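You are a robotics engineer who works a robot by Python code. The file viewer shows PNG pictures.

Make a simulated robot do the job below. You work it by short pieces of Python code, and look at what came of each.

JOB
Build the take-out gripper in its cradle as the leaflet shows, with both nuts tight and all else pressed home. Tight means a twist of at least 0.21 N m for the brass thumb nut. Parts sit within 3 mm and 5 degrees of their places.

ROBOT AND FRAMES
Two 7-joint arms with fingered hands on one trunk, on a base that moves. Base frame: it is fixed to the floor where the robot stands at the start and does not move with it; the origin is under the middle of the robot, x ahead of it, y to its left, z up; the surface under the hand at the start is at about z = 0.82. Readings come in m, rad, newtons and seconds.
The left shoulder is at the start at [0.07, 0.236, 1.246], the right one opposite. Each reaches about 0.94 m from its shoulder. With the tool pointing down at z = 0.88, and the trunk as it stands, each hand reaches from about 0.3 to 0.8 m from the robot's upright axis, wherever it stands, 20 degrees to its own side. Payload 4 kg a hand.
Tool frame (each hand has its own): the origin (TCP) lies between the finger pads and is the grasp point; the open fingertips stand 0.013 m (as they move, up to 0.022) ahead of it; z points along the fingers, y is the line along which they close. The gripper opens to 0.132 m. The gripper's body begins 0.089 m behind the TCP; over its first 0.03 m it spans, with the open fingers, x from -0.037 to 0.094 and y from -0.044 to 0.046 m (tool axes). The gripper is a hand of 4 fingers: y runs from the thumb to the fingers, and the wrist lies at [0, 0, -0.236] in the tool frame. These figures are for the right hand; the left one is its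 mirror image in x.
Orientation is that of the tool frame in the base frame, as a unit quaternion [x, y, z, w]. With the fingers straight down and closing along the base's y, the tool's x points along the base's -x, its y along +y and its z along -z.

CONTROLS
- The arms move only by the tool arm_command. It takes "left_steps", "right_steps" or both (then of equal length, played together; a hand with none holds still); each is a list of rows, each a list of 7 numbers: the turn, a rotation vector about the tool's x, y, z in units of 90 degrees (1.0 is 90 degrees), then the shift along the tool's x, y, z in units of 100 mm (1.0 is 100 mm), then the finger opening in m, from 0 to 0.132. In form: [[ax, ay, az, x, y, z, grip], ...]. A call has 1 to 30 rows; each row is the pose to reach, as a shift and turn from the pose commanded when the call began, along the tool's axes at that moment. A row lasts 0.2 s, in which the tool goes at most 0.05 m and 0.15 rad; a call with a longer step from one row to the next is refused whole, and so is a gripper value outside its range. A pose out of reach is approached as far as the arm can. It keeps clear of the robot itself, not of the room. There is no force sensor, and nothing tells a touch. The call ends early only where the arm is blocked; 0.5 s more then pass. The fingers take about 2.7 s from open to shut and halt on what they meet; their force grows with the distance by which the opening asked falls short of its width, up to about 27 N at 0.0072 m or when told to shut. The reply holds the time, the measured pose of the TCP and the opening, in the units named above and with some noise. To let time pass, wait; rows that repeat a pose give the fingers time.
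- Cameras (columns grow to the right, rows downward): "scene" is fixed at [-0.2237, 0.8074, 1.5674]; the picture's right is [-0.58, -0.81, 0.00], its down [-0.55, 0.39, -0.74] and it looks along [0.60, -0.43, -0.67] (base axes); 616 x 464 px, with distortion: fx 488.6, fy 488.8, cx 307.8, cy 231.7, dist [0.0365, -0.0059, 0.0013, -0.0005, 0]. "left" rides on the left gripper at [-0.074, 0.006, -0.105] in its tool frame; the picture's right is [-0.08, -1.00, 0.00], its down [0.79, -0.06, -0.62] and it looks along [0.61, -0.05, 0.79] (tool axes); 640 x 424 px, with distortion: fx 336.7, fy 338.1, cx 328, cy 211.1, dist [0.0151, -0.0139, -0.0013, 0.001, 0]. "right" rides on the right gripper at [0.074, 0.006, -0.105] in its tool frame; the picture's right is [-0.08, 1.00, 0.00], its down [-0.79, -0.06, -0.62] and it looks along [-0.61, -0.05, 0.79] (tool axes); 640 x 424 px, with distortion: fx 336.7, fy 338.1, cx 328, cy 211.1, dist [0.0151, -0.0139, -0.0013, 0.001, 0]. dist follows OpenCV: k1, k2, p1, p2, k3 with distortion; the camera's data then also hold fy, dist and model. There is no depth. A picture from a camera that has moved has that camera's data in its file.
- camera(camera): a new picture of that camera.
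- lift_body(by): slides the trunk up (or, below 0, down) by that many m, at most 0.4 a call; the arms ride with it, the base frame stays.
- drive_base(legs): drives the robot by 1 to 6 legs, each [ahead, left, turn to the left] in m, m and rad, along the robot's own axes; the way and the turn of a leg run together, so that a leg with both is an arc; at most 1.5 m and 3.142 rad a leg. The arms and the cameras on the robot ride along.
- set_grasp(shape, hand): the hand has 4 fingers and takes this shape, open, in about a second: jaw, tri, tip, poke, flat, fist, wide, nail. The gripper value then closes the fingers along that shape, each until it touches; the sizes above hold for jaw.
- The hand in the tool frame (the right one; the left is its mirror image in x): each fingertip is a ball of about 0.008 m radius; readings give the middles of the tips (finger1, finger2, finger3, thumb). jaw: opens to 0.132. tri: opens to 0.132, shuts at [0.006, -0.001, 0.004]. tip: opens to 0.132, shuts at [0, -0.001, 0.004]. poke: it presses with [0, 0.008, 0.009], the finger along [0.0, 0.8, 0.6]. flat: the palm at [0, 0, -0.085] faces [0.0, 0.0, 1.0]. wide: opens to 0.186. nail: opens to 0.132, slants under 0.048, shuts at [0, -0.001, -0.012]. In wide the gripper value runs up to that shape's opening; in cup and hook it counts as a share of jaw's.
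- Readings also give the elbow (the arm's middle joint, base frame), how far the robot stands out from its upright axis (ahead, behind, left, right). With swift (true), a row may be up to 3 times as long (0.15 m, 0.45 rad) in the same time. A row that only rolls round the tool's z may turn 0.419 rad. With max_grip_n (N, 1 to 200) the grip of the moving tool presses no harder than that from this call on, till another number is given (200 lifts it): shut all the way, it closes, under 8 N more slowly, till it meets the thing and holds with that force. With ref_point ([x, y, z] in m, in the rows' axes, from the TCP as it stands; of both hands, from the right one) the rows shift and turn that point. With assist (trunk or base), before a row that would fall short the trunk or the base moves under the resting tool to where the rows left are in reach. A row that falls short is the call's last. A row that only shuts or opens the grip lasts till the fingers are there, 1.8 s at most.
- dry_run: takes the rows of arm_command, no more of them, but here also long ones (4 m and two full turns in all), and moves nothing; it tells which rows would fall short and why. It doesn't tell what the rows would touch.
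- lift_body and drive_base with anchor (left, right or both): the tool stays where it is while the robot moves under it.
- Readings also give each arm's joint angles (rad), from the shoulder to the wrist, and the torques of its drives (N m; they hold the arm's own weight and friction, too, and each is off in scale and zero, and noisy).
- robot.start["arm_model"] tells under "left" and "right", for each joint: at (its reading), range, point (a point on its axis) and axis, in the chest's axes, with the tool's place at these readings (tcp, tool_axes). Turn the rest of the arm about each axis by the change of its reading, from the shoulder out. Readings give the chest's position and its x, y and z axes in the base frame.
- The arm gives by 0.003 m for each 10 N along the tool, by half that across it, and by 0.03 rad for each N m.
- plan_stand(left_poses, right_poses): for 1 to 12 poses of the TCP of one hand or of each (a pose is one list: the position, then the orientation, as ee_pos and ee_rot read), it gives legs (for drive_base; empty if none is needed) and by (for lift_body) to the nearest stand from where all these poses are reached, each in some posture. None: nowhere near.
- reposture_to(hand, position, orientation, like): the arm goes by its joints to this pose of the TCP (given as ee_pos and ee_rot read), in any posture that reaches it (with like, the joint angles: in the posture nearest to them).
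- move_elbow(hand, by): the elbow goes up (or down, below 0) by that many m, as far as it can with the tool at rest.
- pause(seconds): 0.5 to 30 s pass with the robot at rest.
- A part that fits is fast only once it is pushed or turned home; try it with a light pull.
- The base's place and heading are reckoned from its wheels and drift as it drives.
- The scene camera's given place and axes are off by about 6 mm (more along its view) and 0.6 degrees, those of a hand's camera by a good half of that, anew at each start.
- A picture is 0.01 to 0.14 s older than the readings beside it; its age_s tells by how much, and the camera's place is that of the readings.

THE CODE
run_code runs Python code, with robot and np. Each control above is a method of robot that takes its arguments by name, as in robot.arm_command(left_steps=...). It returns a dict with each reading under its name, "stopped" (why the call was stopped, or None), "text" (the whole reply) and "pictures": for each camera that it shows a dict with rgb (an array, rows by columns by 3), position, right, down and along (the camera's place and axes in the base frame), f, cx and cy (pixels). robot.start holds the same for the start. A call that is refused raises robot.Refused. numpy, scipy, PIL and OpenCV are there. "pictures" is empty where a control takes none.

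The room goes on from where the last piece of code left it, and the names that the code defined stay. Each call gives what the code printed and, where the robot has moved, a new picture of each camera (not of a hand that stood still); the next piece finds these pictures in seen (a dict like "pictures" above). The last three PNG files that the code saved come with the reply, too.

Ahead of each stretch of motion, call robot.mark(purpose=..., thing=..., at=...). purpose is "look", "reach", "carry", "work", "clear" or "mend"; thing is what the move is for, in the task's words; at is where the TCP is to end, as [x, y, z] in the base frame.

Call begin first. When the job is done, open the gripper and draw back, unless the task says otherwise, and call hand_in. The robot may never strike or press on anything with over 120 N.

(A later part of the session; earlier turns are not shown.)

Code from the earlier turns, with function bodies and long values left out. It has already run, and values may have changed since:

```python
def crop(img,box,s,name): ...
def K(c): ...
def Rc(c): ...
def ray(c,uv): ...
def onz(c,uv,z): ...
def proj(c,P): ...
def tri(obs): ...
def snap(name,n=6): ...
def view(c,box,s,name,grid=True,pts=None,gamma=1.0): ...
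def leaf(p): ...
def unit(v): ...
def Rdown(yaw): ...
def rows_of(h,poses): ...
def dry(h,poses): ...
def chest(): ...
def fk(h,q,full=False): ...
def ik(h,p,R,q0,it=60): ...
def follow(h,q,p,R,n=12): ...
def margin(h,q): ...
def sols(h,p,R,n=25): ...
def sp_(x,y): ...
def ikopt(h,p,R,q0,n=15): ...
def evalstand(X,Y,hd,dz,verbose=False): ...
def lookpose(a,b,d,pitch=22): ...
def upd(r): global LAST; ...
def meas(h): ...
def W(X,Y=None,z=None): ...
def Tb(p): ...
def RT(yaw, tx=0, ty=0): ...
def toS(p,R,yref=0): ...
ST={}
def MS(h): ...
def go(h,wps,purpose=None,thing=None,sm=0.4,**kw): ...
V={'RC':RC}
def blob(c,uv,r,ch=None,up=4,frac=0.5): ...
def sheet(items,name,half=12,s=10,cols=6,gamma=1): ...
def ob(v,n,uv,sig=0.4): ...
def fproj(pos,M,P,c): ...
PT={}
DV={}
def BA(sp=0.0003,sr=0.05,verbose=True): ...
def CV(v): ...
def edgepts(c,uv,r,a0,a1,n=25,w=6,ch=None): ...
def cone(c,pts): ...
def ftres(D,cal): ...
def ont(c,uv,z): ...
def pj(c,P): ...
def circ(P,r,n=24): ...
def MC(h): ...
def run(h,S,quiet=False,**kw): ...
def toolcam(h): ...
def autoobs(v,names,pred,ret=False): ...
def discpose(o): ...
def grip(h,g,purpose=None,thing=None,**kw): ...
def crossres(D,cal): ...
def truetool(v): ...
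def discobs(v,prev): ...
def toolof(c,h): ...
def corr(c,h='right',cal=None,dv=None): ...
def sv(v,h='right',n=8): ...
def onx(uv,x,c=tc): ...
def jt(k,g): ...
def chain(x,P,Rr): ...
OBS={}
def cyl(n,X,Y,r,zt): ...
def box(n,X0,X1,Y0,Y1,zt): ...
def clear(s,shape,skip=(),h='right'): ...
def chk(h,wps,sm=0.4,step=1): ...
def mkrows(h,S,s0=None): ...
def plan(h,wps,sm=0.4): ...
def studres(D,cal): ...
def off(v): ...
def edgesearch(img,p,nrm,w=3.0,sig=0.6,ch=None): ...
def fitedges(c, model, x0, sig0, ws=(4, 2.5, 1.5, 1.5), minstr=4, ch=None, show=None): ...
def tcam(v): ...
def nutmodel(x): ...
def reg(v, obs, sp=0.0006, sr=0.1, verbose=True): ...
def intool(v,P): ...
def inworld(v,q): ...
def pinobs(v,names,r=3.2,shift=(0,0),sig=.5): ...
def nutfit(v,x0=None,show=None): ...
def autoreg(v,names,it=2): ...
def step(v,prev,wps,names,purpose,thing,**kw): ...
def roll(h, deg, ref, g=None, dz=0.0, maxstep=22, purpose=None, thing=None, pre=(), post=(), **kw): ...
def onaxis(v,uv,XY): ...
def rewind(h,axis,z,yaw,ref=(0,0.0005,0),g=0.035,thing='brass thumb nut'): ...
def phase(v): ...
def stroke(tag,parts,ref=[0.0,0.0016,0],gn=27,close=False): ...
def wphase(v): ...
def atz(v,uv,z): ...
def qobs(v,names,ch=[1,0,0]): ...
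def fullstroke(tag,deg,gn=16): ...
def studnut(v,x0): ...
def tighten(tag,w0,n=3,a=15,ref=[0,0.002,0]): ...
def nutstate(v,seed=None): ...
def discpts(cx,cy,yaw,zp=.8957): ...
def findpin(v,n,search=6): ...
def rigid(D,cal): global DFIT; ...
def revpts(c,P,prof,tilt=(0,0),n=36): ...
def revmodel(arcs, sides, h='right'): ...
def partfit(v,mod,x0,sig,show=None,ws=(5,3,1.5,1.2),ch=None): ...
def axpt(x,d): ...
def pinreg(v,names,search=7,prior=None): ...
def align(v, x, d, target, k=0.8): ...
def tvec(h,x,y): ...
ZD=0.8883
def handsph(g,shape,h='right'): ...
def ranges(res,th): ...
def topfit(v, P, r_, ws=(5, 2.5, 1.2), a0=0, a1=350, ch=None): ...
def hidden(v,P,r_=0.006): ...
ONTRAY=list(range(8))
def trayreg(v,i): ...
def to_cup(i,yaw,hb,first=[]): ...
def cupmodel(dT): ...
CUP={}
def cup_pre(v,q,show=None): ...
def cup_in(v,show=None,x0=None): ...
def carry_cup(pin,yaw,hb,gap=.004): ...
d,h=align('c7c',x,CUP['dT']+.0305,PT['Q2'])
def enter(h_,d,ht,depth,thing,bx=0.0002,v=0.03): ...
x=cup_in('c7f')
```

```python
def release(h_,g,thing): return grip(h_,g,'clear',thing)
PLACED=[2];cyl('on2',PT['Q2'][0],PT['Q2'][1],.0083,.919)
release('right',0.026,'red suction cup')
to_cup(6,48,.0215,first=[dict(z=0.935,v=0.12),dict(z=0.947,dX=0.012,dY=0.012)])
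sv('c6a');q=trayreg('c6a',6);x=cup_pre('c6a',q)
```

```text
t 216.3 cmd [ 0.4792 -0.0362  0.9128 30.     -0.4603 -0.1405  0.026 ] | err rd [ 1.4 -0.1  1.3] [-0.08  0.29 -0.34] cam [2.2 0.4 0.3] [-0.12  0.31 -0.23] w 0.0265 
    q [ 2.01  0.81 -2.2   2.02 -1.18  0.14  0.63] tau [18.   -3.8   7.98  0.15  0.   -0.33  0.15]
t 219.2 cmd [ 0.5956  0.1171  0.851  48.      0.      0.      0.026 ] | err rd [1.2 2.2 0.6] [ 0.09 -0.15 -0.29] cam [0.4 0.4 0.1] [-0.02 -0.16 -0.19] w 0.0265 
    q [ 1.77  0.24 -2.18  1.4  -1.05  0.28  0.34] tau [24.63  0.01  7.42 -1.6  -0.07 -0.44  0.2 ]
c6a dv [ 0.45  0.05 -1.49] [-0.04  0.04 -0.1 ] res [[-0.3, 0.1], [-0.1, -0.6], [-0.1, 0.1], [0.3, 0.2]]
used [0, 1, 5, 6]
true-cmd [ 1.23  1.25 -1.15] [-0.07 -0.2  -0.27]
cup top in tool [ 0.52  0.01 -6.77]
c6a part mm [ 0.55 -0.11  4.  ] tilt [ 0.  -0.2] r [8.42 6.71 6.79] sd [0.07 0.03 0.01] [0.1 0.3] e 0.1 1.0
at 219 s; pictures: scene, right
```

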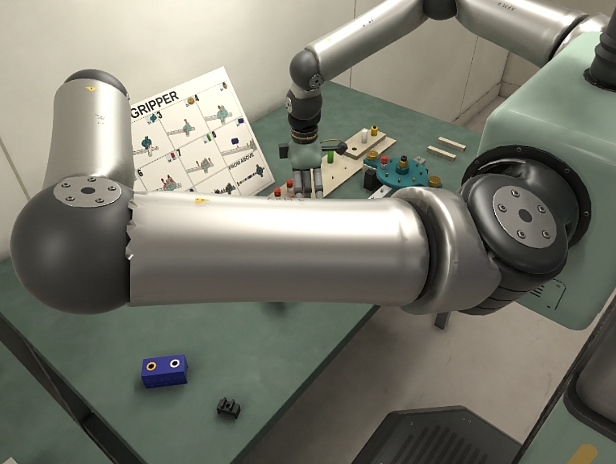

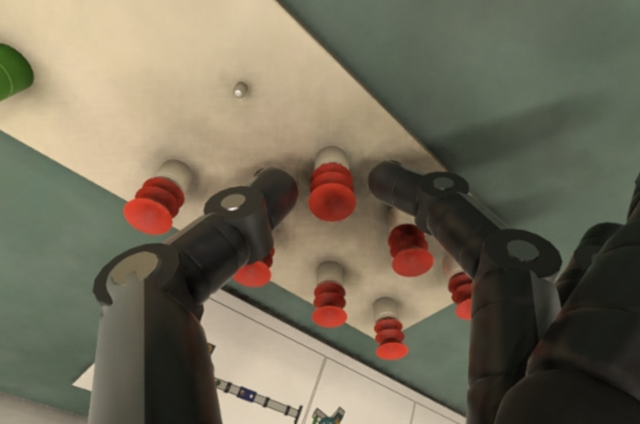

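```python
def slide(q,z,h_='right'):
    o=toolcam(h_)['position'];return o+(q-o)*(z-o[2])/(q[2]-o[2])
def take(i):
    grip('right',0.004,'reach','red suction cup',max_grip_n=15);ONTRAY.remove(i);OBS.pop('cup%d'%i,None)
q=slide(q,-0.0061);x=cup_pre('c6a',q)
print(list(OBS))
for y in (20,35,48,60,80):
    p=PT['Q6'];print(y,clear(np.r_[p[:2],ZD+.0255,y,0,0,.026],'tip'),clear(np.r_[p[:2],ZD+.0255,y,0,0,.014],'tip'))
take(6)
carry_cup(6,48,.0215)
sv('c6c');x=cup_in('c6c')
c=CV('c6c');pts=np.array([pj(c,PT['Q%d'%i]) for i in range(8)]);print(pts.round())
print([i for i in range(8) if not hidden('c6c',PT['Q%d'%i],.003)])
```

```text
c6a part mm [ 0.06 -0.14  4.  ] tilt [ 0.  -0.2] r [8.48 6.83 6.83] sd [0.06 0.03 0.01] [0.1 0.3] e 0.1 1.0
['cup0', 'cup1', 'cup2', 'cup3', 'cup4', 'cup5', 'cup6', 'g1', 'g2', 'white', 'b2', 'rack', 'bar', 'beam', 'crF', 'crN', 'disc', 'hub', 'pin0', 'pin1', 'pin2', 'pin3', 'pin4', 'pin5', 'pin6', 'pin7', 'nutF', 'nutN', 'fitB', 'fitT', 'leaf0', 'leaf1', 'leaf2', 'leaf3', 'leaf4', 'leaf5', 'leaf6', 'leaf7', 'leaf8', 'leaf9', 'leaf10', 'leaf11', 'leaf12', 'leaf13', 'on2']
20 (np.float64(9.4), 'pin5') (np.float64(9.0), 'pin6')
35 (np.float64(6.5), 'pin5') (np.float64(9.0), 'pin6')
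48 (np.float64(5.8), 'pin5') (np.float64(8.8), 'nutN')
60 (np.float64(4.1), 'nutN') (np.float64(7.1), 'nutN')
80 (np.float64(4.1), 'nutN') (np.float64(7.1), 'nutN')
t 220.3 cmd [ 0.5956  0.1171  0.851  48.      0.      0.      0.004 ] | err rd [1.1 2.1 0.8] [-0.07 -0.08 -0.14] cam [0.5 0.3 0.3] [-0.04 -0.16 -0.18] w 0.0115 
    q [ 1.77  0.24 -2.18  1.4  -1.05  0.28  0.34] tau [23.92 -0.6   7.51 -1.97 -0.02 -0.27  0.11]
t 223.6 cmd [ 0.3976 -0.073   0.9258 48.      0.      0.      0.004 ] | err rd [0.8 0.5 0.6] [-0.07 -0.08 -0.14] cam [0.7 0.8 0.5] [-0.03 -0.21 -0.17] w 0.0115 
    q [ 2.14  1.04 -2.27  2.3  -1.24  0.08  0.35] tau [13.96 -5.25  7.81 -0.06  0.01 -0.36  0.14]
c6c part mm [ 0.92 -0.71  1.93] tilt [ 0.8 -0.7] r [8.48 6.83 6.84] sd [0.17 0.03 0.26] [0.1 0.2] e 0.1 1.0
[[381. 249.]
 [337. 280.]
 [279. 282.]
 [230. 254.]
 [213. 204.]
 [254. 158.]
 [331. 154.]
 [384. 197.]]
[0, 1, 2, 5, 6]
at 224 s; pictures: scene, right
```

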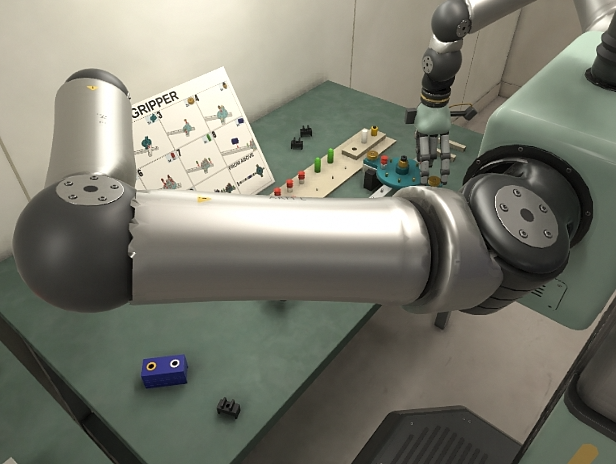

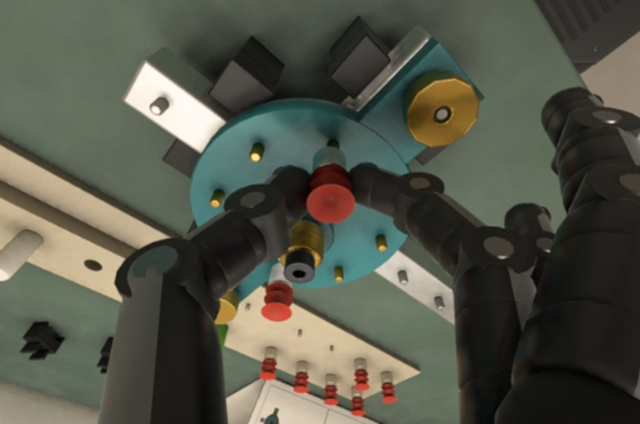

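```python
pinreg('c6c',['Q0','Q1','Q4','Q5'])
d,h=align('c6c',x,CUP['dT']+.0305,PT['Q6']);print(d,h)
view(V['c6c'],[260,100,400,240],7,'a.png',gamma=.7,pts=[pj(CV('c6c'),PT['Q6']),pj(CV('c6c'),np.r_[PT['Q6'][:2],ZD])])
print(V['c6c']['tips'],V['c7c']['tips'])
```

```text
c6c dv [ 0.64 -0.08  0.45] [ 0.01 -0.01 -0.02] res [[-0.1, 0.0], [-0.0, 0.2], [-0.1, -0.0], [0.1, -0.1]]
true-cmd [1.38 0.41 1.02] [-0.07 -0.13 -0.15]
tip [ 0.3992 -0.0738  0.9045] miss [-0.72  1.69 -7.67] delta [-0.43  1.66  0.  ] [ 0.   -0.76  0.09]
{'dX': np.float64(-0.0004280497672834449), 'dY': np.float64(0.0016586954237257368), 'dtx': np.float64(-0.7556808478219502), 'dty': np.float64(0.08804993987903642)} 0.007665274658334331
[[ 0.0233  0.0782  0.0035]
 [ 0.0001  0.0121  0.005 ]
 [-0.0228  0.078   0.0036]
 [ 0.0007 -0.0168  0.0028]] [[ 0.0228  0.0804  0.0028]
 [-0.0003  0.0115  0.005 ]
 [-0.0227  0.0845  0.0029]
 [ 0.0004 -0.0163  0.0027]]
at 224 s; pictures: a.png
```

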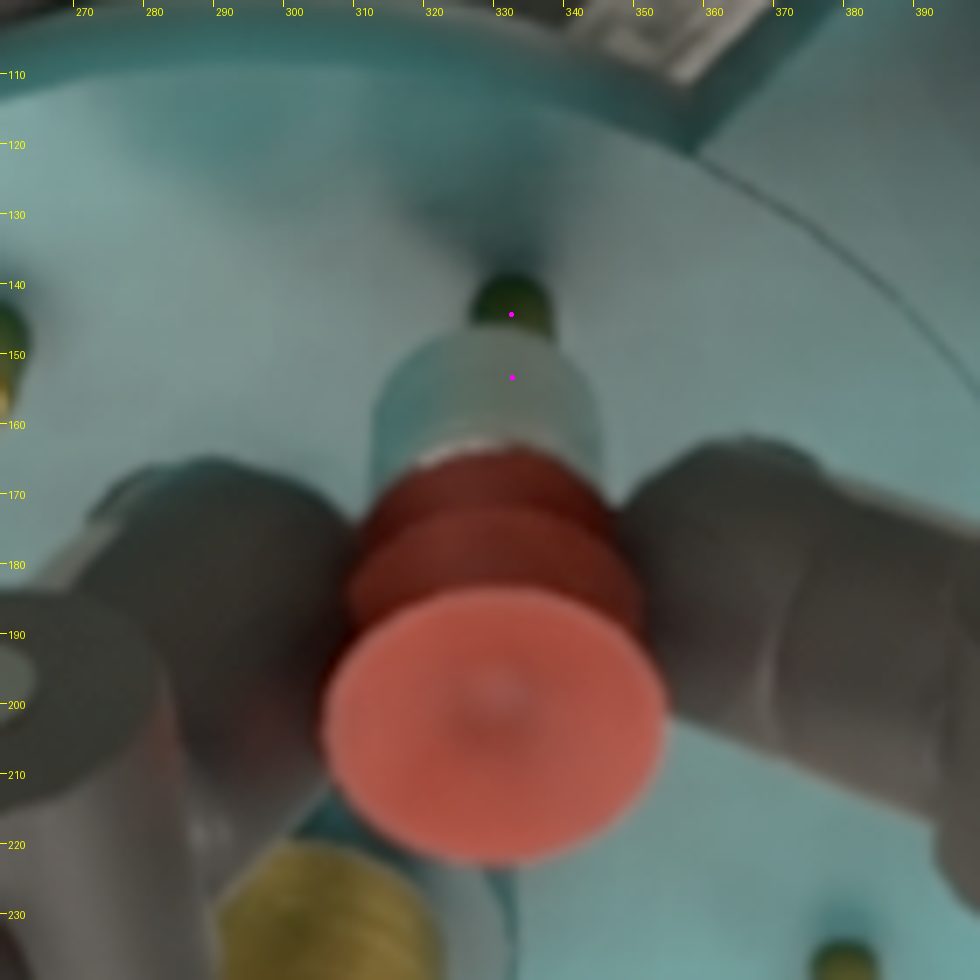

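```python
enter('right',d,h,0.003,'red suction cup',bx=0.0004)
sv('c6d');pinreg('c6d',['Q0','Q1','Q4','Q5']);x=cup_in('c6d');align('c6d',x,CUP['dT']+.0305,PT['Q6'])
view(V['c6d'],[260,100,400,240],5,'a.png',gamma=.7)
```

```text
t 224.7 cmd [ 0.3969 -0.0716  0.9151 48.     -0.7557  0.088   0.004 ] | err rd [0.8 0.9 0.2] [-0.07  0.22  0.11] cam [ 2.2  0.4 -0. ] [-0.03  0.18  0.09] w 0.0115 
    q [ 2.11  1.04 -2.28  2.29 -1.23  0.06  0.34] tau [14.49 -6.03  7.77  0.69  0.08 -0.36  0.21]
c6d dv [-0.35 -0.34  0.25] [ 0.02 -0.   -0.01] res [[0.0, 0.0], [0.1, 0.2], [-0.0, -0.0], [0.0, -0.2]]
true-cmd [1.1  0.41 0.32] [-0.06  0.21  0.12]
c6d part mm [ 0.78 -0.69  2.09] tilt [ 1. -1.] r [8.48 6.83 6.84] sd [0.17 0.03 0.26] [0.1 0.2] e 0.1 1.0
tip [ 0.3983 -0.0721  0.893 ] miss [0.23 0.06 3.86] delta [ 0.5   0.15 -0.  ] [-0.   -0.67 -0.23]
at 225 s; pictures: scene, right, a.png
```

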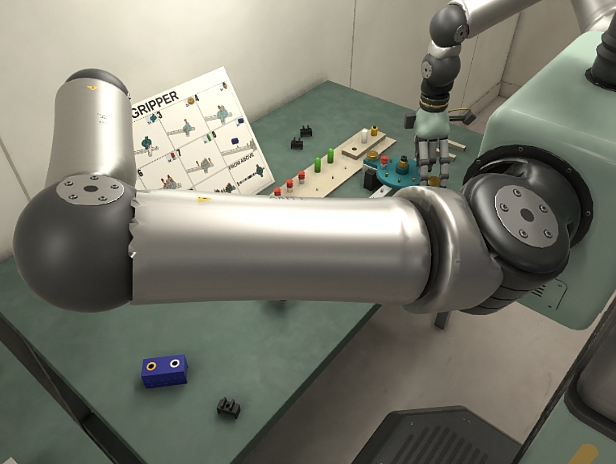

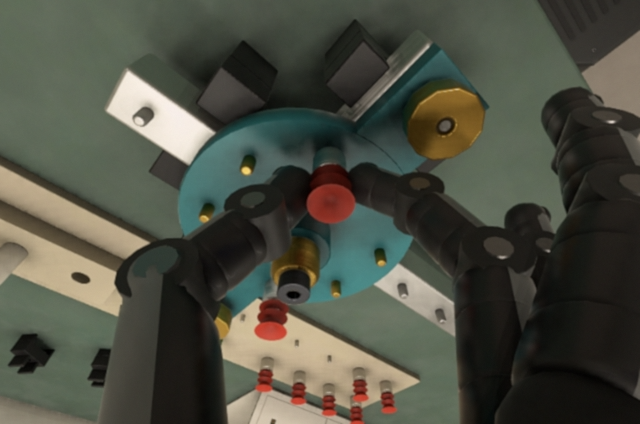

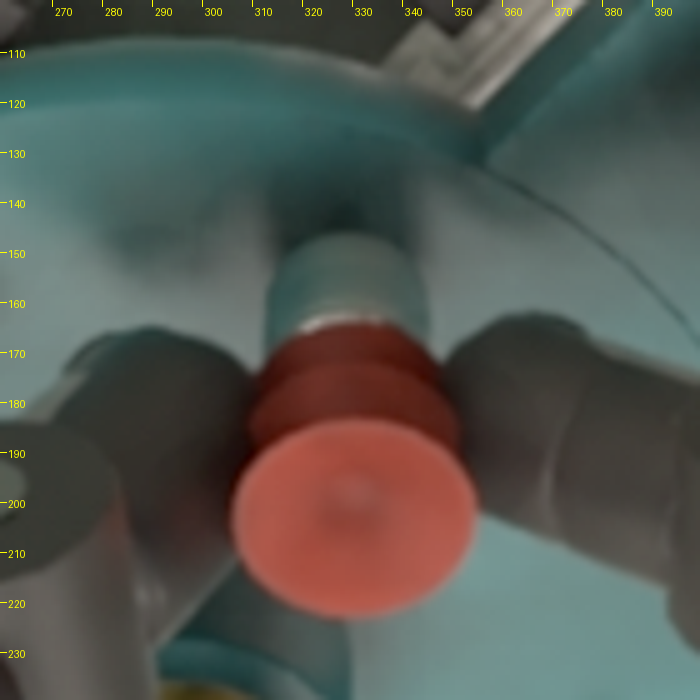

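```python
go('right',[dict(dz=-0.0097,v=0.025)],'work','red suction cup')
sv('c6e');pinreg('c6e',['Q0','Q1','Q4','Q5']);align('c6e',x,CUP['dT']+.0305,PT['Q6']);x2=cup_in('c6e')
view(V['c6e'],[260,100,400,240],5,'a.png',gamma=.7)
# next: cup5 -> Q0
cyl('on6',PT['Q6'][0],PT['Q6'][1],.0083,.919)
for y in (52,60,72,80,88):
    p=PT['Q0'];p5=PT['cup5'];print(y,clear(np.r_[p[:2],ZD+.0235,y,0,0,.026],'tip'),clear(np.r_[p5[:2],.8515,y,0,0,.026],'tip',skip=['cup5']))
```

```text
t 225.7 cmd [ 0.3969 -0.0716  0.9054 48.     -0.7557  0.088   0.004 ] | err rd [0.8 0.9 3.9] [0.03 0.36 0.03] cam [ 2.1 -0.9  4.6] [-0.06  0.35  0.29] w 0.012 
    q [ 2.09  1.03 -2.28  2.28 -1.22  0.04  0.33] tau [10.9  -5.37  5.65 -0.14  0.41 -0.38  0.11]
c6e dv [ 0.08  0.81 -0.17] [ 0.   -0.01  0.03] res [[-0.1, -0.1], [-0.2, 0.1], [1.1, 0.9], [-0.4, -0.6]]
true-cmd [1.76 0.76 4.08] [0.02 0.37 0.16]
tip [ 0.399  -0.0718  0.887 ] miss [-0.49 -0.31  9.81] delta [-0.18 -0.21 -0.  ] [-0.   -0.8  -0.27]
c6e part mm [ 0.75 -0.66  1.26] tilt [ 0.6 -0.8] r [8.48 6.83 6.84] sd [0.17 0.04 0.26] [0.1 0.2] e 0.11 1.0
52 (np.float64(1.6), 'hub') (np.float64(14.3), 'cup1')
60 (np.float64(4.2), 'hub') (np.float64(10.9), 'cup1')
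72 (np.float64(6.4), 'pin1') (np.float64(6.7), 'cup1')
80 (np.float64(4.9), 'pin1') (np.float64(4.7), 'cup1')
88 (np.float64(3.6), 'nutN') (np.float64(3.8), 'cup1')
at 226 s; pictures: scene, right, a.png
```

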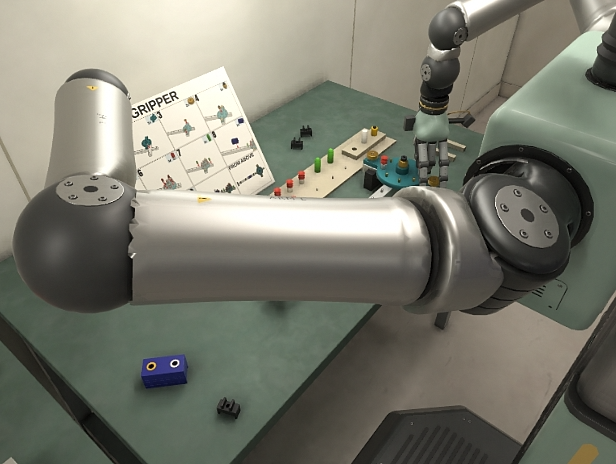

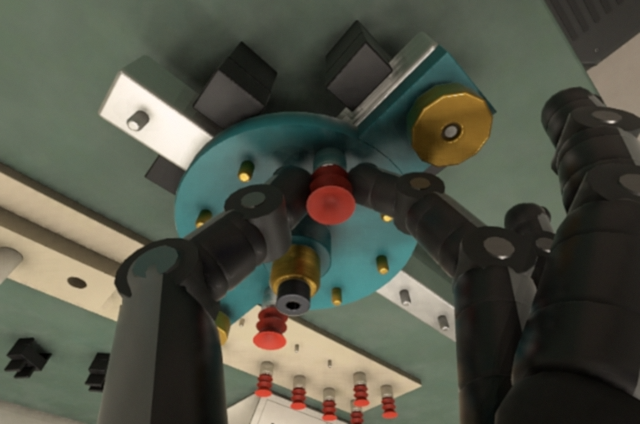

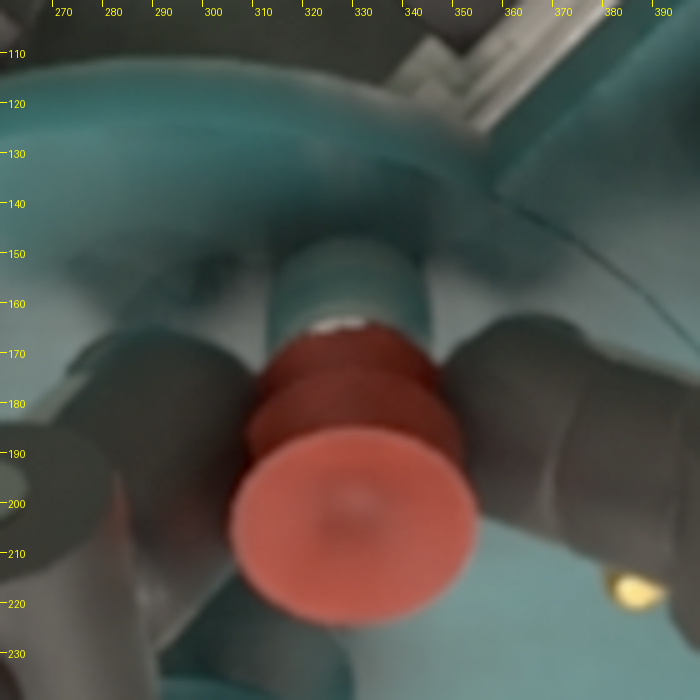

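```python
def letgo(h_,g,thing,dz=0.0035):
    s=ST[h_].copy();S=[]
    s1=s.copy();s1[2]+=dz;s1[6]=g
    robot.mark(purpose='clear',thing=thing,at=[float(a) for a in W(s1[:3])])
    return run(h_,np.array([s1,s1]))
letgo('right',0.025,'red suction cup');PLACED.append(6)
to_cup(5,64,.0215,first=[dict(z=0.94,v=0.12),dict(z=0.952,dX=0.006,dY=0.014)])
sv('c5a');q=trayreg('c5a',5)
```

```text
t 226.6 cmd [ 0.3969 -0.0716  0.9089 48.     -0.7557  0.088   0.025 ] | err rd [ 0.7  1.3 -0.1] [0.03 0.22 0.11] cam [ 1.4 -0.7  1. ] [-0.1   0.06  0.1 ] w 0.0167 
    q [ 2.09  1.03 -2.28  2.28 -1.22  0.04  0.34] tau [14.9  -5.    7.27  0.47 -0.18 -0.05  0.17]
t 230.1 cmd [ 0.5949  0.1615  0.851  64.      0.      0.      0.026 ] | err rd [1.5 2.6 0.9] [ 0.13 -0.    0.  ] cam [ 1.6  0.2 -0.8] [ 0.12 -0.06 -0.14] w 0.0257 
    q [ 1.76  0.14 -2.18  1.34 -1.04  0.31  0.12] tau [23.99  0.57  7.47 -2.03  0.01 -0.4   0.16]
c5a dv [ 0.26 -0.38 -1.13] [-0.01  0.01 -0.03] res [[-0.2, -0.2], [0.1, 0.1], [-0.1, 0.1], [0.1, -0.1]]
used [0, 2, 4, 5]
true-cmd [ 1.73  0.98 -1.08] [ 0.09 -0.05 -0.08]
cup top in tool [ 0.45  0.71 -6.97]
at 230 s; pictures: scene, right
```

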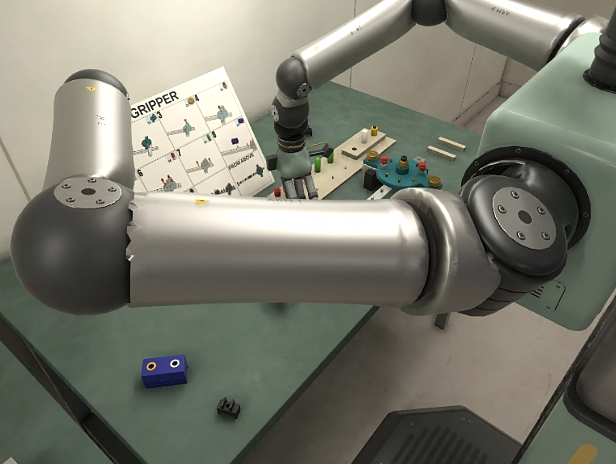

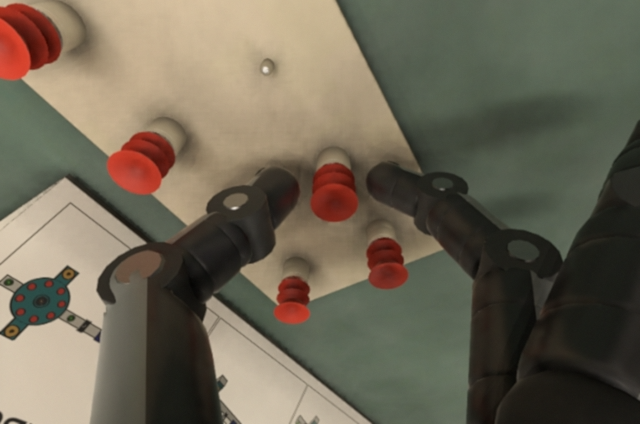

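```python
def letgo(h_,g,thing,dz=0.0035):
    s1=ST[h_].copy();s1[2]+=dz;s2=s1.copy();s2[6]=g
    robot.mark(purpose='clear',thing=thing,at=[float(a) for a in W(s1[:3])])
    return run(h_,np.array([s1,s2]))
q=slide(q,-0.0062);x=cup_pre('c5a',q)
take(5)
carry_cup(0,70,.0215,gap=.003)
sv('c5c');x=cup_in('c5c')
c=CV('c5c');pts=np.array([pj(c,PT['Q%d'%i]) for i in range(8)]);print(pts.round())
print([i for i in range(8) if not hidden('c5c',PT['Q%d'%i],.003)])
```

```text
c5a part mm [-0.18  0.67  4.  ] tilt [-0.1 -0.1] r [8.46 6.87 6.81] sd [0.05 0.03 0.01] [0.1 0.2] e 0.1 1.0
t 231.6 cmd [ 0.5949  0.1615  0.851  64.      0.      0.      0.004 ] | err rd [1.5 2.6 1. ] [ 0.13 -0.    0.  ] cam [ 1.7  0.3 -0.8] [ 0.09 -0.06 -0.13] w 0.0146 
    q [ 1.76  0.14 -2.18  1.34 -1.04  0.31  0.12] tau [23.62  0.07  7.71 -2.49 -0.1  -0.26  0.15]
t 234.8 cmd [ 0.4206 -0.0136  0.9248 70.      0.      0.      0.004 ] | err rd [0.7 0.2 0.1] [-0.19  0.06 -0.36] cam [0.6 0.4 0.3] [-0.25 -0.09 -0.37] w 0.0146 
    q [ 2.09  0.82 -2.23  2.25 -1.16  0.11  0.13] tau [16.38 -3.65  7.07 -0.28  0.   -0.39  0.21]
c5c part mm [0.14 0.91 2.63] tilt [ 1.9 -0.4] r [8.46 6.87 6.81] sd [0.19 0.04 0.28] [0.2 0.2] e 0.18 0.92
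[[331. 157.]
 [264. 186.]
 [188. 164.]
 [128.  94.]
 [127.  -6.]
 [211. -66.]
 [321. -21.]
 [362.  80.]]
[0, 2, 3, 7]
at 235 s; pictures: scene, right
```

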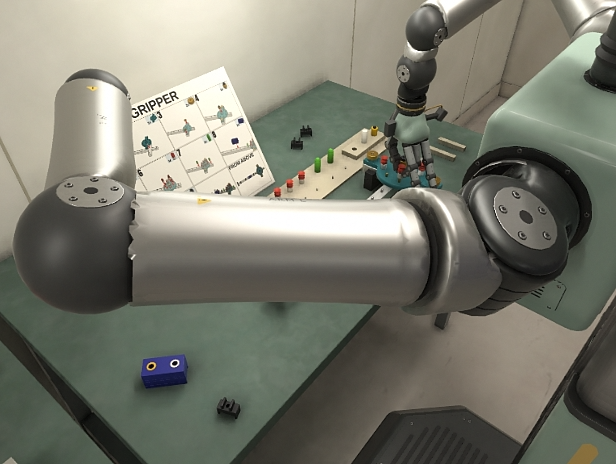

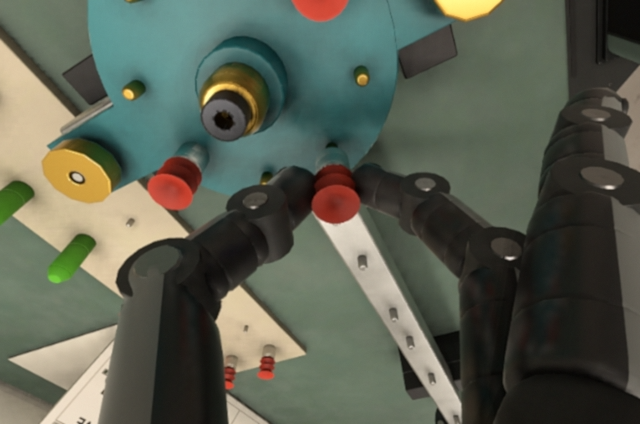

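```python
print(PT.keys())
ZC=ZD+.0305
def discreg(v,pins,cups=(),ft=False,verbose=True):
    DV[v]=np.zeros(6)
    for k in range(2):
        obs=[]
        for i in pins: obs.append((PT['Q%d'%i],findpin(v,'Q%d'%i,7 if k==0 else 3),.5))
        for i in cups:
            P=np.r_[PT['Q%d'%i][:2],ZC];uv,e,ok,xx=topfit(v,P,.0083)
            if k==1: print('cup',i,round(e,2),round(ok,2),round(xx[2]*1e3,2))
            if e<.4 and ok>.7: obs.append((P,uv,.7))
        reg(v,obs,sp=.0008,verbose=k==1)
    return off(v)
discreg('c5c',[3,7],[2])
d,h=align('c5c',x,CUP['dT']+.0305,PT['Q0']);print(d,h)
view(V['c5c'],[260,100,400,240],7,'a.png',gamma=.7,pts=[pj(CV('c5c'),PT['Q0']),pj(CV('c5c'),np.r_[PT['Q0'][:2],ZD])])
```

```text
dict_keys(['dH', 'dN', 'dF', 'dp0', 'dp1', 'dp2', 'dp3', 'dp4', 'dp5', 'dp6', 'dp7', 'nut2', 'b1', 'studF', 'cF1', 'rk1', 'rk2', 'tpin', 'cN1', 'bN', 'bF', 'sNb', 'sFb', 'cup0', 'cup1', 'cup2', 'cup3', 'cup4', 'cup5', 'cup6', 'cup7', 'nut1', 'studN', 'peg7', 'P0', 'P1', 'P2', 'P4', 'P5', 'P7', 'g2', 'H', 'P6', 'P3', 'g1', 'Q7', 'Q6', 'Q5', 'Q0', 'Q1', 'Q2', 'Q3', 'Q4', 'QH', 'white', 'b2', 'peg7b', 'FT'])
cup 2 0.11 0.93 8.5
c5c dv [ 0.08  0.2  -0.02] [ 0.01  0.01 -0.02] res [[0.2, -0.3], [-0.1, 0.1], [-0.2, 0.5]]
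true-cmd [0.76 0.51 0.19] [-0.24 -0.03 -0.35]
tip [ 0.4211 -0.0132  0.9021] miss [ 0.39  0.45 -5.24] delta [ 0.98  0.25 -0.01] [ 0.  -1.5  0.5]
{'dX': np.float64(0.0009842236890736378), 'dY': np.float64(0.0002507016222555898), 'dtx': np.float64(-1.497252313658535), 'dty': np.float64(0.4969198792404539)} 0.0052431547956701685
at 235 s; pictures: a.png
```

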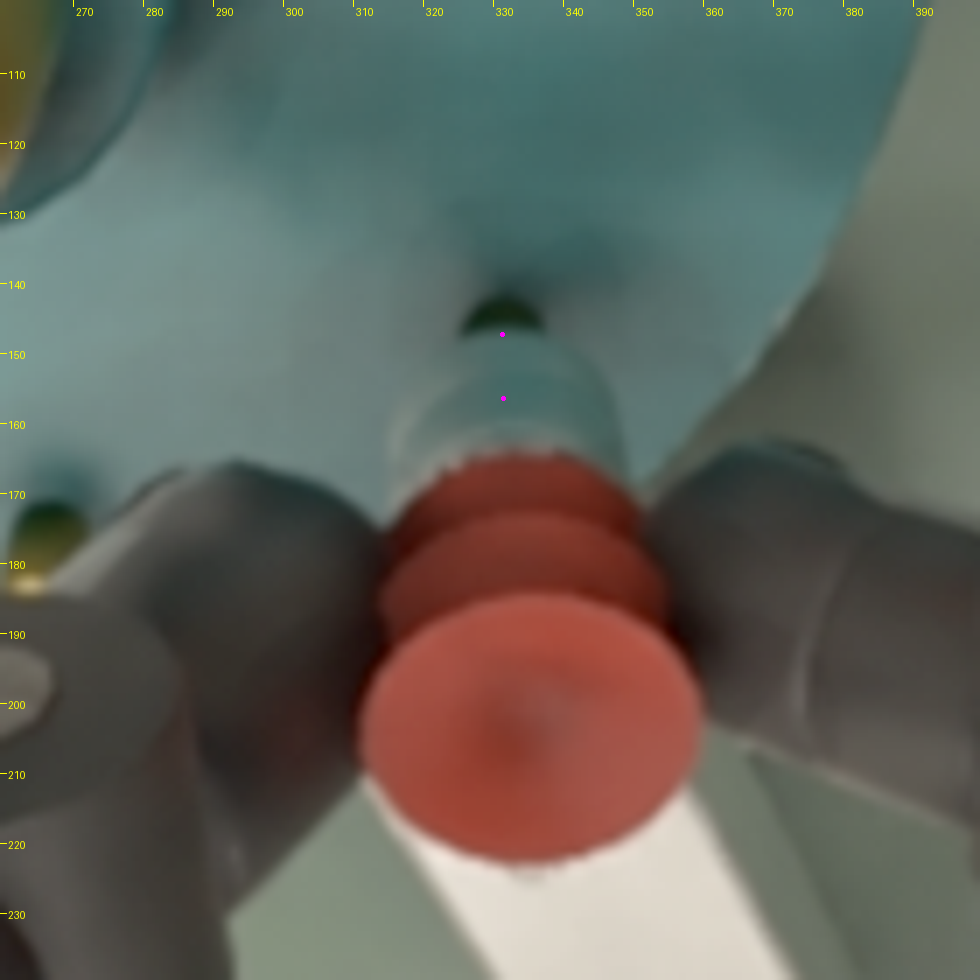

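```python
def seat_cup(tag,pin,pins,cups,d,h,bx=0.0002,press=.0046):
    enter('right',d,h,0.0032,'red suction cup',bx=bx)
    v=tag+'d';sv(v);o=discreg(v,pins,cups);x=cup_in(v);_,h2=align(v,x,CUP['dT']+.0305,PT['Q%d'%pin])
    if h2>-0.0022 or o[2]>0.0019:
        print('NOT FREE');view(V[v],[260,100,400,240],6,'a.png',gamma=.7);return False
    go('right',[dict(dz=-(0.0085+h2)-0.0005-press,v=0.025)],'work','red suction cup')
    v=tag+'e';sv(v);o=discreg(v,pins,cups);x2=partfit(v,CUP['m'],x,[.0004,.003,.001,.02,.02,1e-6,1e-6,1e-6],ws=(4,2.5,1.2))
    _,h3=align(v,x2,CUP['dT']+.0305,PT['Q%d'%pin]);print('bottom over disc mm',round((h3+.0085)*1e3,2),'load mm',round(o[2]*1e3-.6,1))
    view(V[v],[260,100,400,240],5,'a.png',gamma=.7);return True
seat_cup('c5',0,[3,7],[2],d,h)
```

```text
t 235.8 cmd [ 0.4215 -0.0136  0.9164 70.     -1.4973  0.4969  0.004 ] | err rd [-0.1  1.   2.5] [-0.11  0.06 -0.21] cam [0.4 0.  0.7] [-0.11 -0.11 -0.17] w 0.0147 
    q [ 2.04  0.83 -2.2   2.22 -1.17  0.12  0.09] tau [15.53 -4.08  7.42 -0.88  0.03 -0.43  0.21]
cup 2 0.1 0.97 8.45
c5d dv [1.15 0.35 0.21] [ 0.01  0.   -0.01] res [[0.2, -0.3], [-0.2, 0.1], [-0.2, 0.6]]
true-cmd [1.34 0.54 1.84] [-0.12 -0.03 -0.18]
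c5d part mm [0.01 0.95 2.65] tilt [ 1.4 -0.6] r [8.46 6.87 6.81] sd [0.17 0.04 0.25] [0.2 0.2] e 0.18 0.96
tip [ 0.4219 -0.0126  0.8953] miss [-0.4  -0.18  1.56] delta [-0.39 -0.05  0.  ] [-0.   -0.03 -0.33]
NOT FREE
at 236 s; pictures: scene, right, a.png
```

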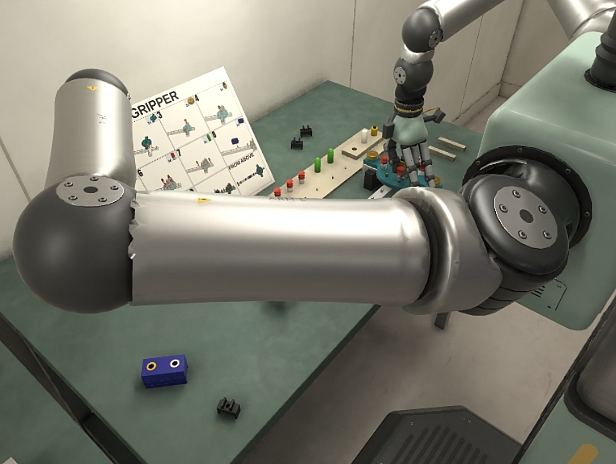

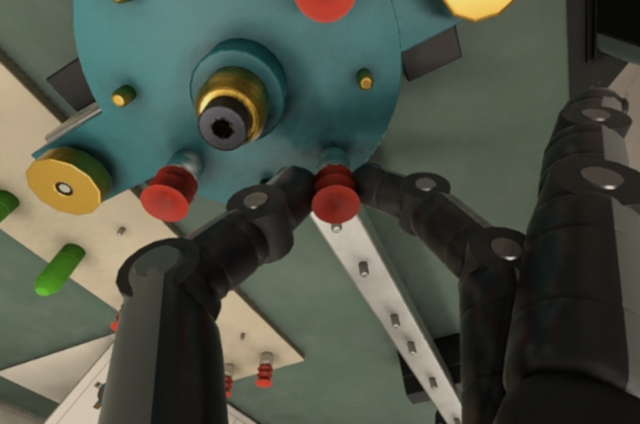

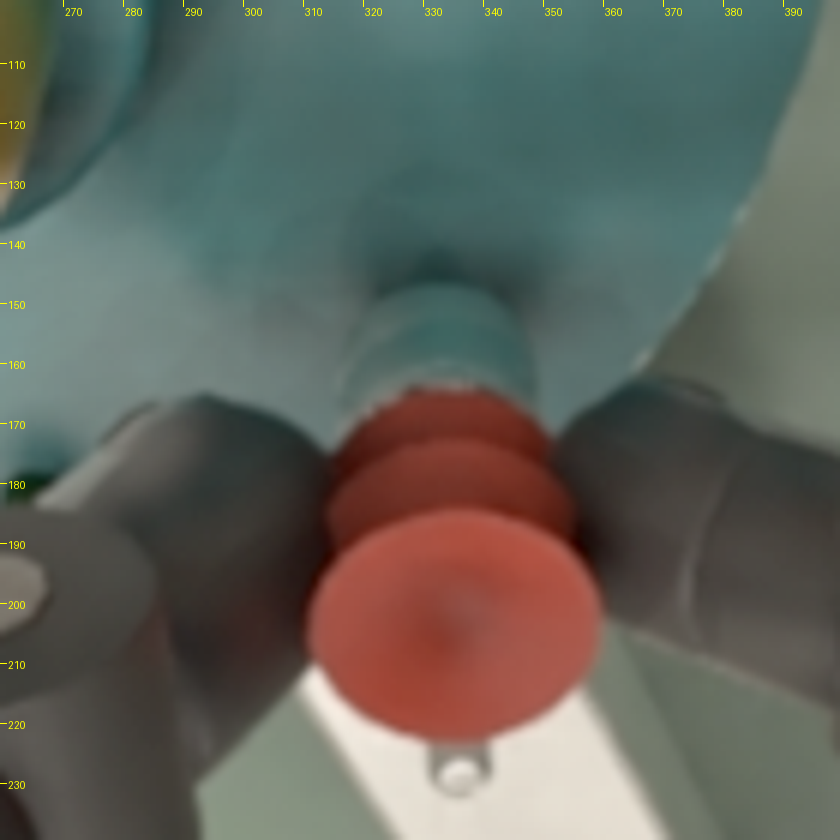

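```python
go('right',[dict(dz=-0.0025,v=0.02)],'work','red suction cup')
v='c5d2';sv(v);o=discreg(v,[3,7],[2]);x=cup_in(v);_,h2=align(v,x,CUP['dT']+.0305,PT['Q0'])
```

```text
t 236.7 cmd [ 0.4215 -0.0136  0.9139 70.     -1.4973  0.4969  0.004 ] | err rd [1.4 0.7 0.1] [-0.11  0.06 -0.21] cam [1.2 0.4 0.1] [-0.3   0.04 -0.21] w 0.0147 
    q [ 2.03  0.83 -2.2   2.21 -1.17  0.11  0.09] tau [16.62 -4.2   8.13 -0.73 -0.04 -0.54  0.2 ]
cup 2 0.1 0.97 8.45
c5d2 dv [-0.04 -0.02  0.42] [ 0.    0.   -0.02] res [[0.2, -0.3], [-0.0, -0.0], [-0.3, 0.7]]
true-cmd [1.3  0.5  0.55] [-0.22  0.04 -0.21]
c5d2 part mm [-0.18  1.04  2.82] tilt [ 1.2 -1.5] r [8.46 6.87 6.81] sd [0.18 0.04 0.26] [0.2 0.2] e 0.2 0.96
tip [ 0.4219 -0.0121  0.8913] miss [-0.41 -0.66  5.51] delta [-0.34 -0.25  0.01] [-0.01 -0.16 -1.02]
at 237 s; pictures: scene, right
```

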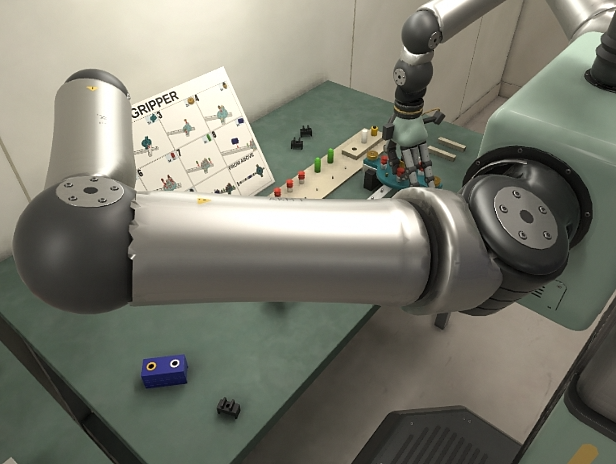

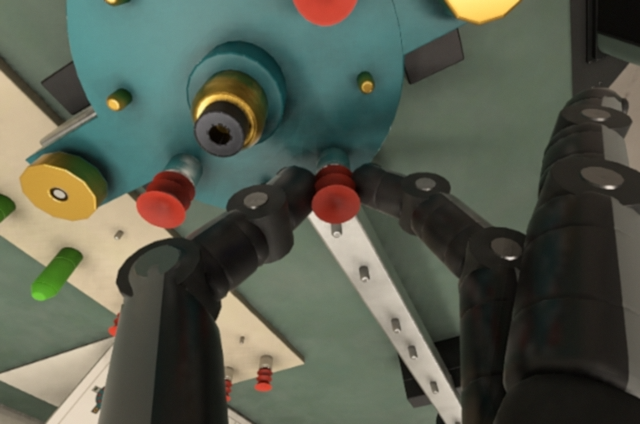

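```python
def press_cup(tag,pin,pins,cups,x,h2,press=.0046):
    go('right',[dict(dz=-(0.0085+h2)-0.0005-press,v=0.025)],'work','red suction cup')
    v=tag+'e';sv(v);o=discreg(v,pins,cups);x2=partfit(v,CUP['m'],x,[.0004,.003,.001,.02,.02,1e-6,1e-6,1e-6],ws=(4,2.5,1.2))
    _,h3=align(v,x2,CUP['dT']+.0305,PT['Q%d'%pin]);print('bottom over disc mm',round((h3+.0085)*1e3,2),'load mm',round(o[2]*1e3-.6,1))
    view(V[v],[260,100,400,240],5,'a.png',gamma=.7)
def seat_cup(tag,pin,pins,cups,d,h,bx=0.0002,press=.0046):
    enter('right',d,h,0.0042,'red suction cup',bx=bx)
    v=tag+'d';sv(v);o=discreg(v,pins,cups);x=cup_in(v);_,h2=align(v,x,CUP['dT']+.0305,PT['Q%d'%pin])
    if h2>-0.0027 or o[2]>0.0021:
        print('NOT FREE');view(V[v],[260,100,400,240],6,'a.png',gamma=.7);return False
    press_cup(tag,pin,pins,cups,x,h2,press);return True
press_cup('c5',0,[3,7],[2],x,h2)
cyl('on0',PT['Q0'][0],PT['Q0'][1],.0083,.919)
for y in range(84,190,8):
    p=PT['Q4'];p5=PT['cup4'];print(y,clear(np.r_[p[:2],ZD+.0225,y,0,0,.025],'tip'),clear(np.r_[p5[:2],.8505,y,0,0,.026],'tip',skip=['cup4']))
```

```text
t 237.8 cmd [ 0.4215 -0.0136  0.9058 70.     -1.4973  0.4969  0.004 ] | err rd [ 0.4 -0.3  4. ] [-0.03  0.   -0.11] cam [1.7 0.4 3.7] [-0.11  0.09 -0.14] w 0.015 
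    q [ 2.02  0.83 -2.2   2.21 -1.16  0.1   0.09] tau [13.36 -3.67  6.51 -0.9   0.24 -0.87  0.19]
cup 2 0.11 1.0 8.43
c5e dv [0.19 0.68 0.21] [ 0.01  0.01 -0.02] res [[0.2, -0.4], [-0.1, 0.1], [-0.2, 0.6]]
true-cmd [1.4  0.67 4.09] [-0.09  0.04 -0.11]
c5e part mm [-0.73  1.43  2.53] tilt [ 1.2 -1.9] r [8.46 6.87 6.81] sd [0.23 0.04 0.31] [0.2 0.2] e 0.22 0.92
tip [ 0.4219 -0.0111  0.8871] miss [-0.36 -1.67  9.75] delta [-0.27 -1.1   0.03] [-0.02 -0.23 -1.43]
bottom over disc mm -1.25 load mm 3.5
84 (np.float64(-3.2), 'on6') (np.float64(3.3), 'cup0')
92 (np.float64(-1.9), 'on6') (np.float64(3.0), 'cup0')
100 (np.float64(4.2), 'on6') (np.float64(3.7), 'cup0')
108 (np.float64(7.7), 'pin5') (np.float64(5.6), 'cup0')
116 (np.float64(6.2), 'pin3') (np.float64(8.2), 'cup0')
124 (np.float64(4.6), 'pin3') (np.float64(11.5), 'cup0')
132 (np.float64(3.8), 'pin3') (np.float64(15.0), 'cup0')
140 (np.float64(3.7), 'pin3') (np.float64(18.8), 'cup0')
148 (np.float64(4.5), 'pin3') (np.float64(22.6), 'cup0')
156 (np.float64(6.0), 'pin3') (np.float64(26.3), 'cup0')
164 (np.float64(5.5), 'hub') (np.float64(29.9), 'cup0')
172 (np.float64(2.8), 'hub') (np.float64(23.5), 'cup2')
180 (np.float64(0.4), 'hub') (np.float64(14.7), 'cup2')
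188 (np.float64(-3.1), 'fitT') (np.float64(2.0), 'cup2')
at 238 s; pictures: scene, right, a.png
```

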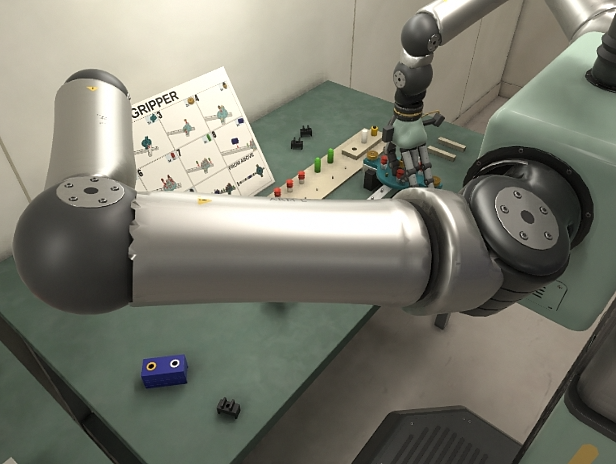

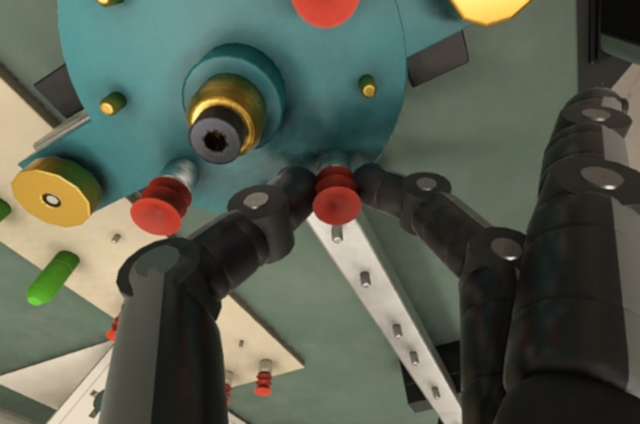

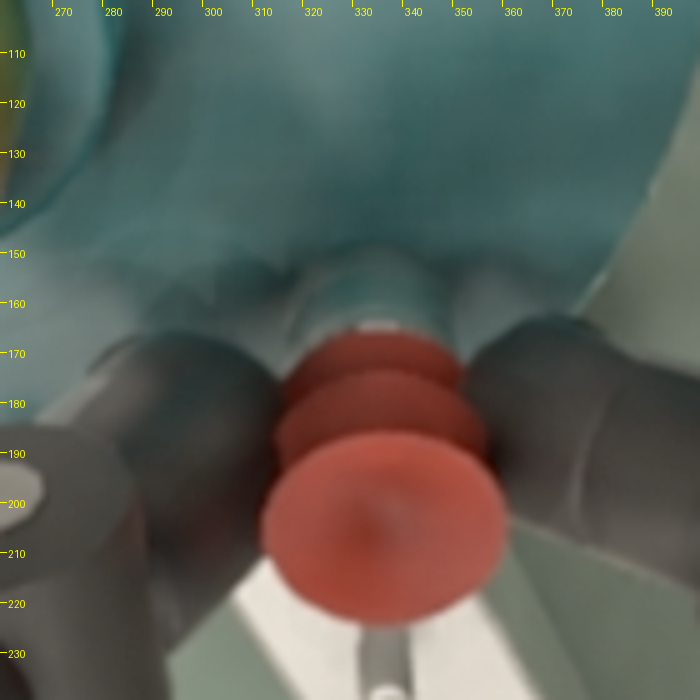

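```python
letgo('right',0.025,'red suction cup');PLACED.append(0)
O0=np.array([.0013,.0009,.0003])
to_cup(4,112,.0215,first=[dict(z=0.938,v=0.12),dict(z=0.95,dX=0.008,dY=0.014)])
sv('c4a');q=trayreg('c4a',4)
```

```text
t 239.5 cmd [ 0.4215 -0.0136  0.9093 70.     -1.4973  0.4969  0.025 ] | err rd [0.3 0.2 0.6] [-0.19  0.06 -0.21] cam [1.5 0.7 0.3] [-0.11  0.   -0.14] w 0.0243 
    q [ 2.02  0.83 -2.2   2.21 -1.16  0.1   0.09] tau [16.42 -3.63  7.79 -0.06 -0.05 -0.27  0.15]
t 242.7 cmd [  0.5938   0.2061   0.8512 112.       0.       0.       0.026 ] | err rd [2.4 0.3 0.8] [-0.08  0.34 -0.3 ] cam [ 2.  -0.3 -0.9] [ 0.13  0.24 -0.36] w 0.0235 
    q [ 1.76  0.02 -2.19  1.27 -1.03  0.35 -0.66] tau [23.73  1.13  7.31 -1.91 -0.11 -0.42  0.22]
c4a dv [-0.33 -0.36 -0.57] [-0.01  0.03 -0.03] res [[0.2, -0.2], [-0.1, 0.2]]
used [0, 4]
true-cmd [ 1.79 -0.29 -0.64] [-0.    0.26 -0.33]
cup top in tool [-1.24 -0.01 -6.54]
at 243 s; pictures: scene, right
```

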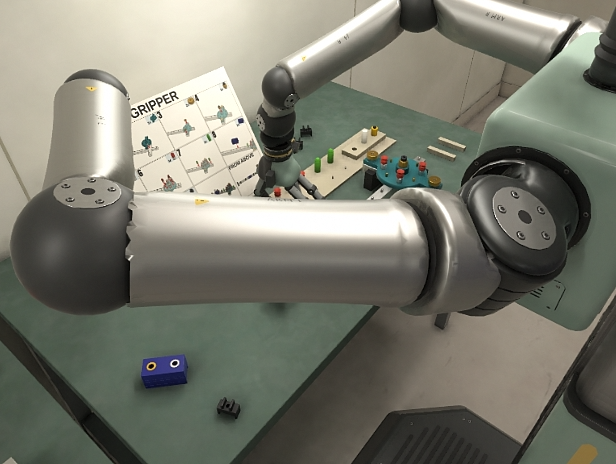

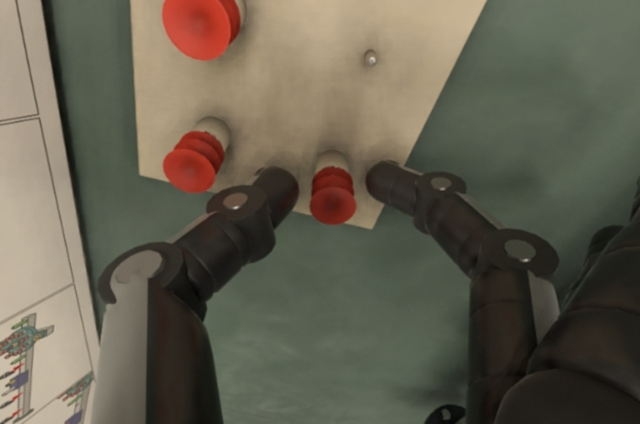

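```python
go('right',[dict(tvec('right',-0.0014,0),g=0.021,T=.1)],'reach','red suction cup',sm=.1)
sv('c4b');q=trayreg('c4b',4)
q=slide(q,-0.0062);x=cup_pre('c4b',q)
take(4)
carry_cup(4,110,.0215,gap=.003)
sv('c4c');x=cup_in('c4c')
c=CV('c4c');pts=np.array([pj(c,PT['Q%d'%i]) for i in range(8)]);print(pts.round())
print([i for i in range(8) if not hidden('c4c',PT['Q%d'%i],.003)])
```

```text
t 243.5 cmd [  0.5933   0.2074   0.8512 112.       0.       0.       0.021 ] | err rd [2.1 0.8 0.1] [-0.08  0.27 -0.39] cam [2.2 0.4 0.4] [-0.07  0.23 -0.43] w 0.0208 
    q [ 1.76  0.02 -2.19  1.27 -1.03  0.35 -0.66] tau [23.69  0.72  6.79 -2.45 -0.06 -0.18  0.16]
c4b dv [ 0.22 -0.91 -0.74] [-0.    0.02 -0.03] res [[0.1, -0.2], [-0.1, 0.1]]
used [0, 4]
true-cmd [ 2.09 -0.37 -0.5 ] [-0.11  0.22 -0.41]
cup top in tool [-0.02  0.25 -6.39]
c4b part mm [-0.18  0.29  4.  ] tilt [-0.  -0.2] r [8.37 6.59 6.67] sd [0.07 0.03 0.01] [0.1 0.4] e 0.12 0.96
t 244.8 cmd [  0.5933   0.2074   0.8512 112.       0.       0.       0.004 ] | err rd [1.2 0.3 0.8] [-0.08  0.27 -0.39] cam [ 2.9 -0.6  0.9] [-0.01  0.22 -0.4 ] w 0.0136 
    q [ 1.76  0.02 -2.19  1.26 -1.03  0.35 -0.66] tau [23.46  0.04  6.73 -2.48 -0.04 -0.27  0.21]
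t 248.1 cmd [  0.4565  -0.096    0.925  110.       0.       0.       0.004 ] | err rd [0.8 1.5 0.6] [-0.03 -0.07 -0.25] cam [ 1.6 -0.   0.2] [ 0.02 -0.07 -0.33] w 0.0136 
    q [ 2.12  0.98 -2.29  2.08 -1.22  0.13 -0.9 ] tau [15.91 -5.24  7.8  -0.34  0.   -0.48  0.25]
c4c part mm [0.98 0.04 1.17] tilt [ 1.7 -0.7] r [8.37 6.59 6.67] sd [0.17 0.03 0.25] [0.1 0.2] e 0.13 1.0
[[351. 288.]
 [295. 278.]
 [258. 241.]
 [267. 189.]
 [331. 155.]
 [404. 172.]
 [431. 222.]
 [405. 268.]]
[0, 1, 4, 7]
at 248 s; pictures: scene, right
```

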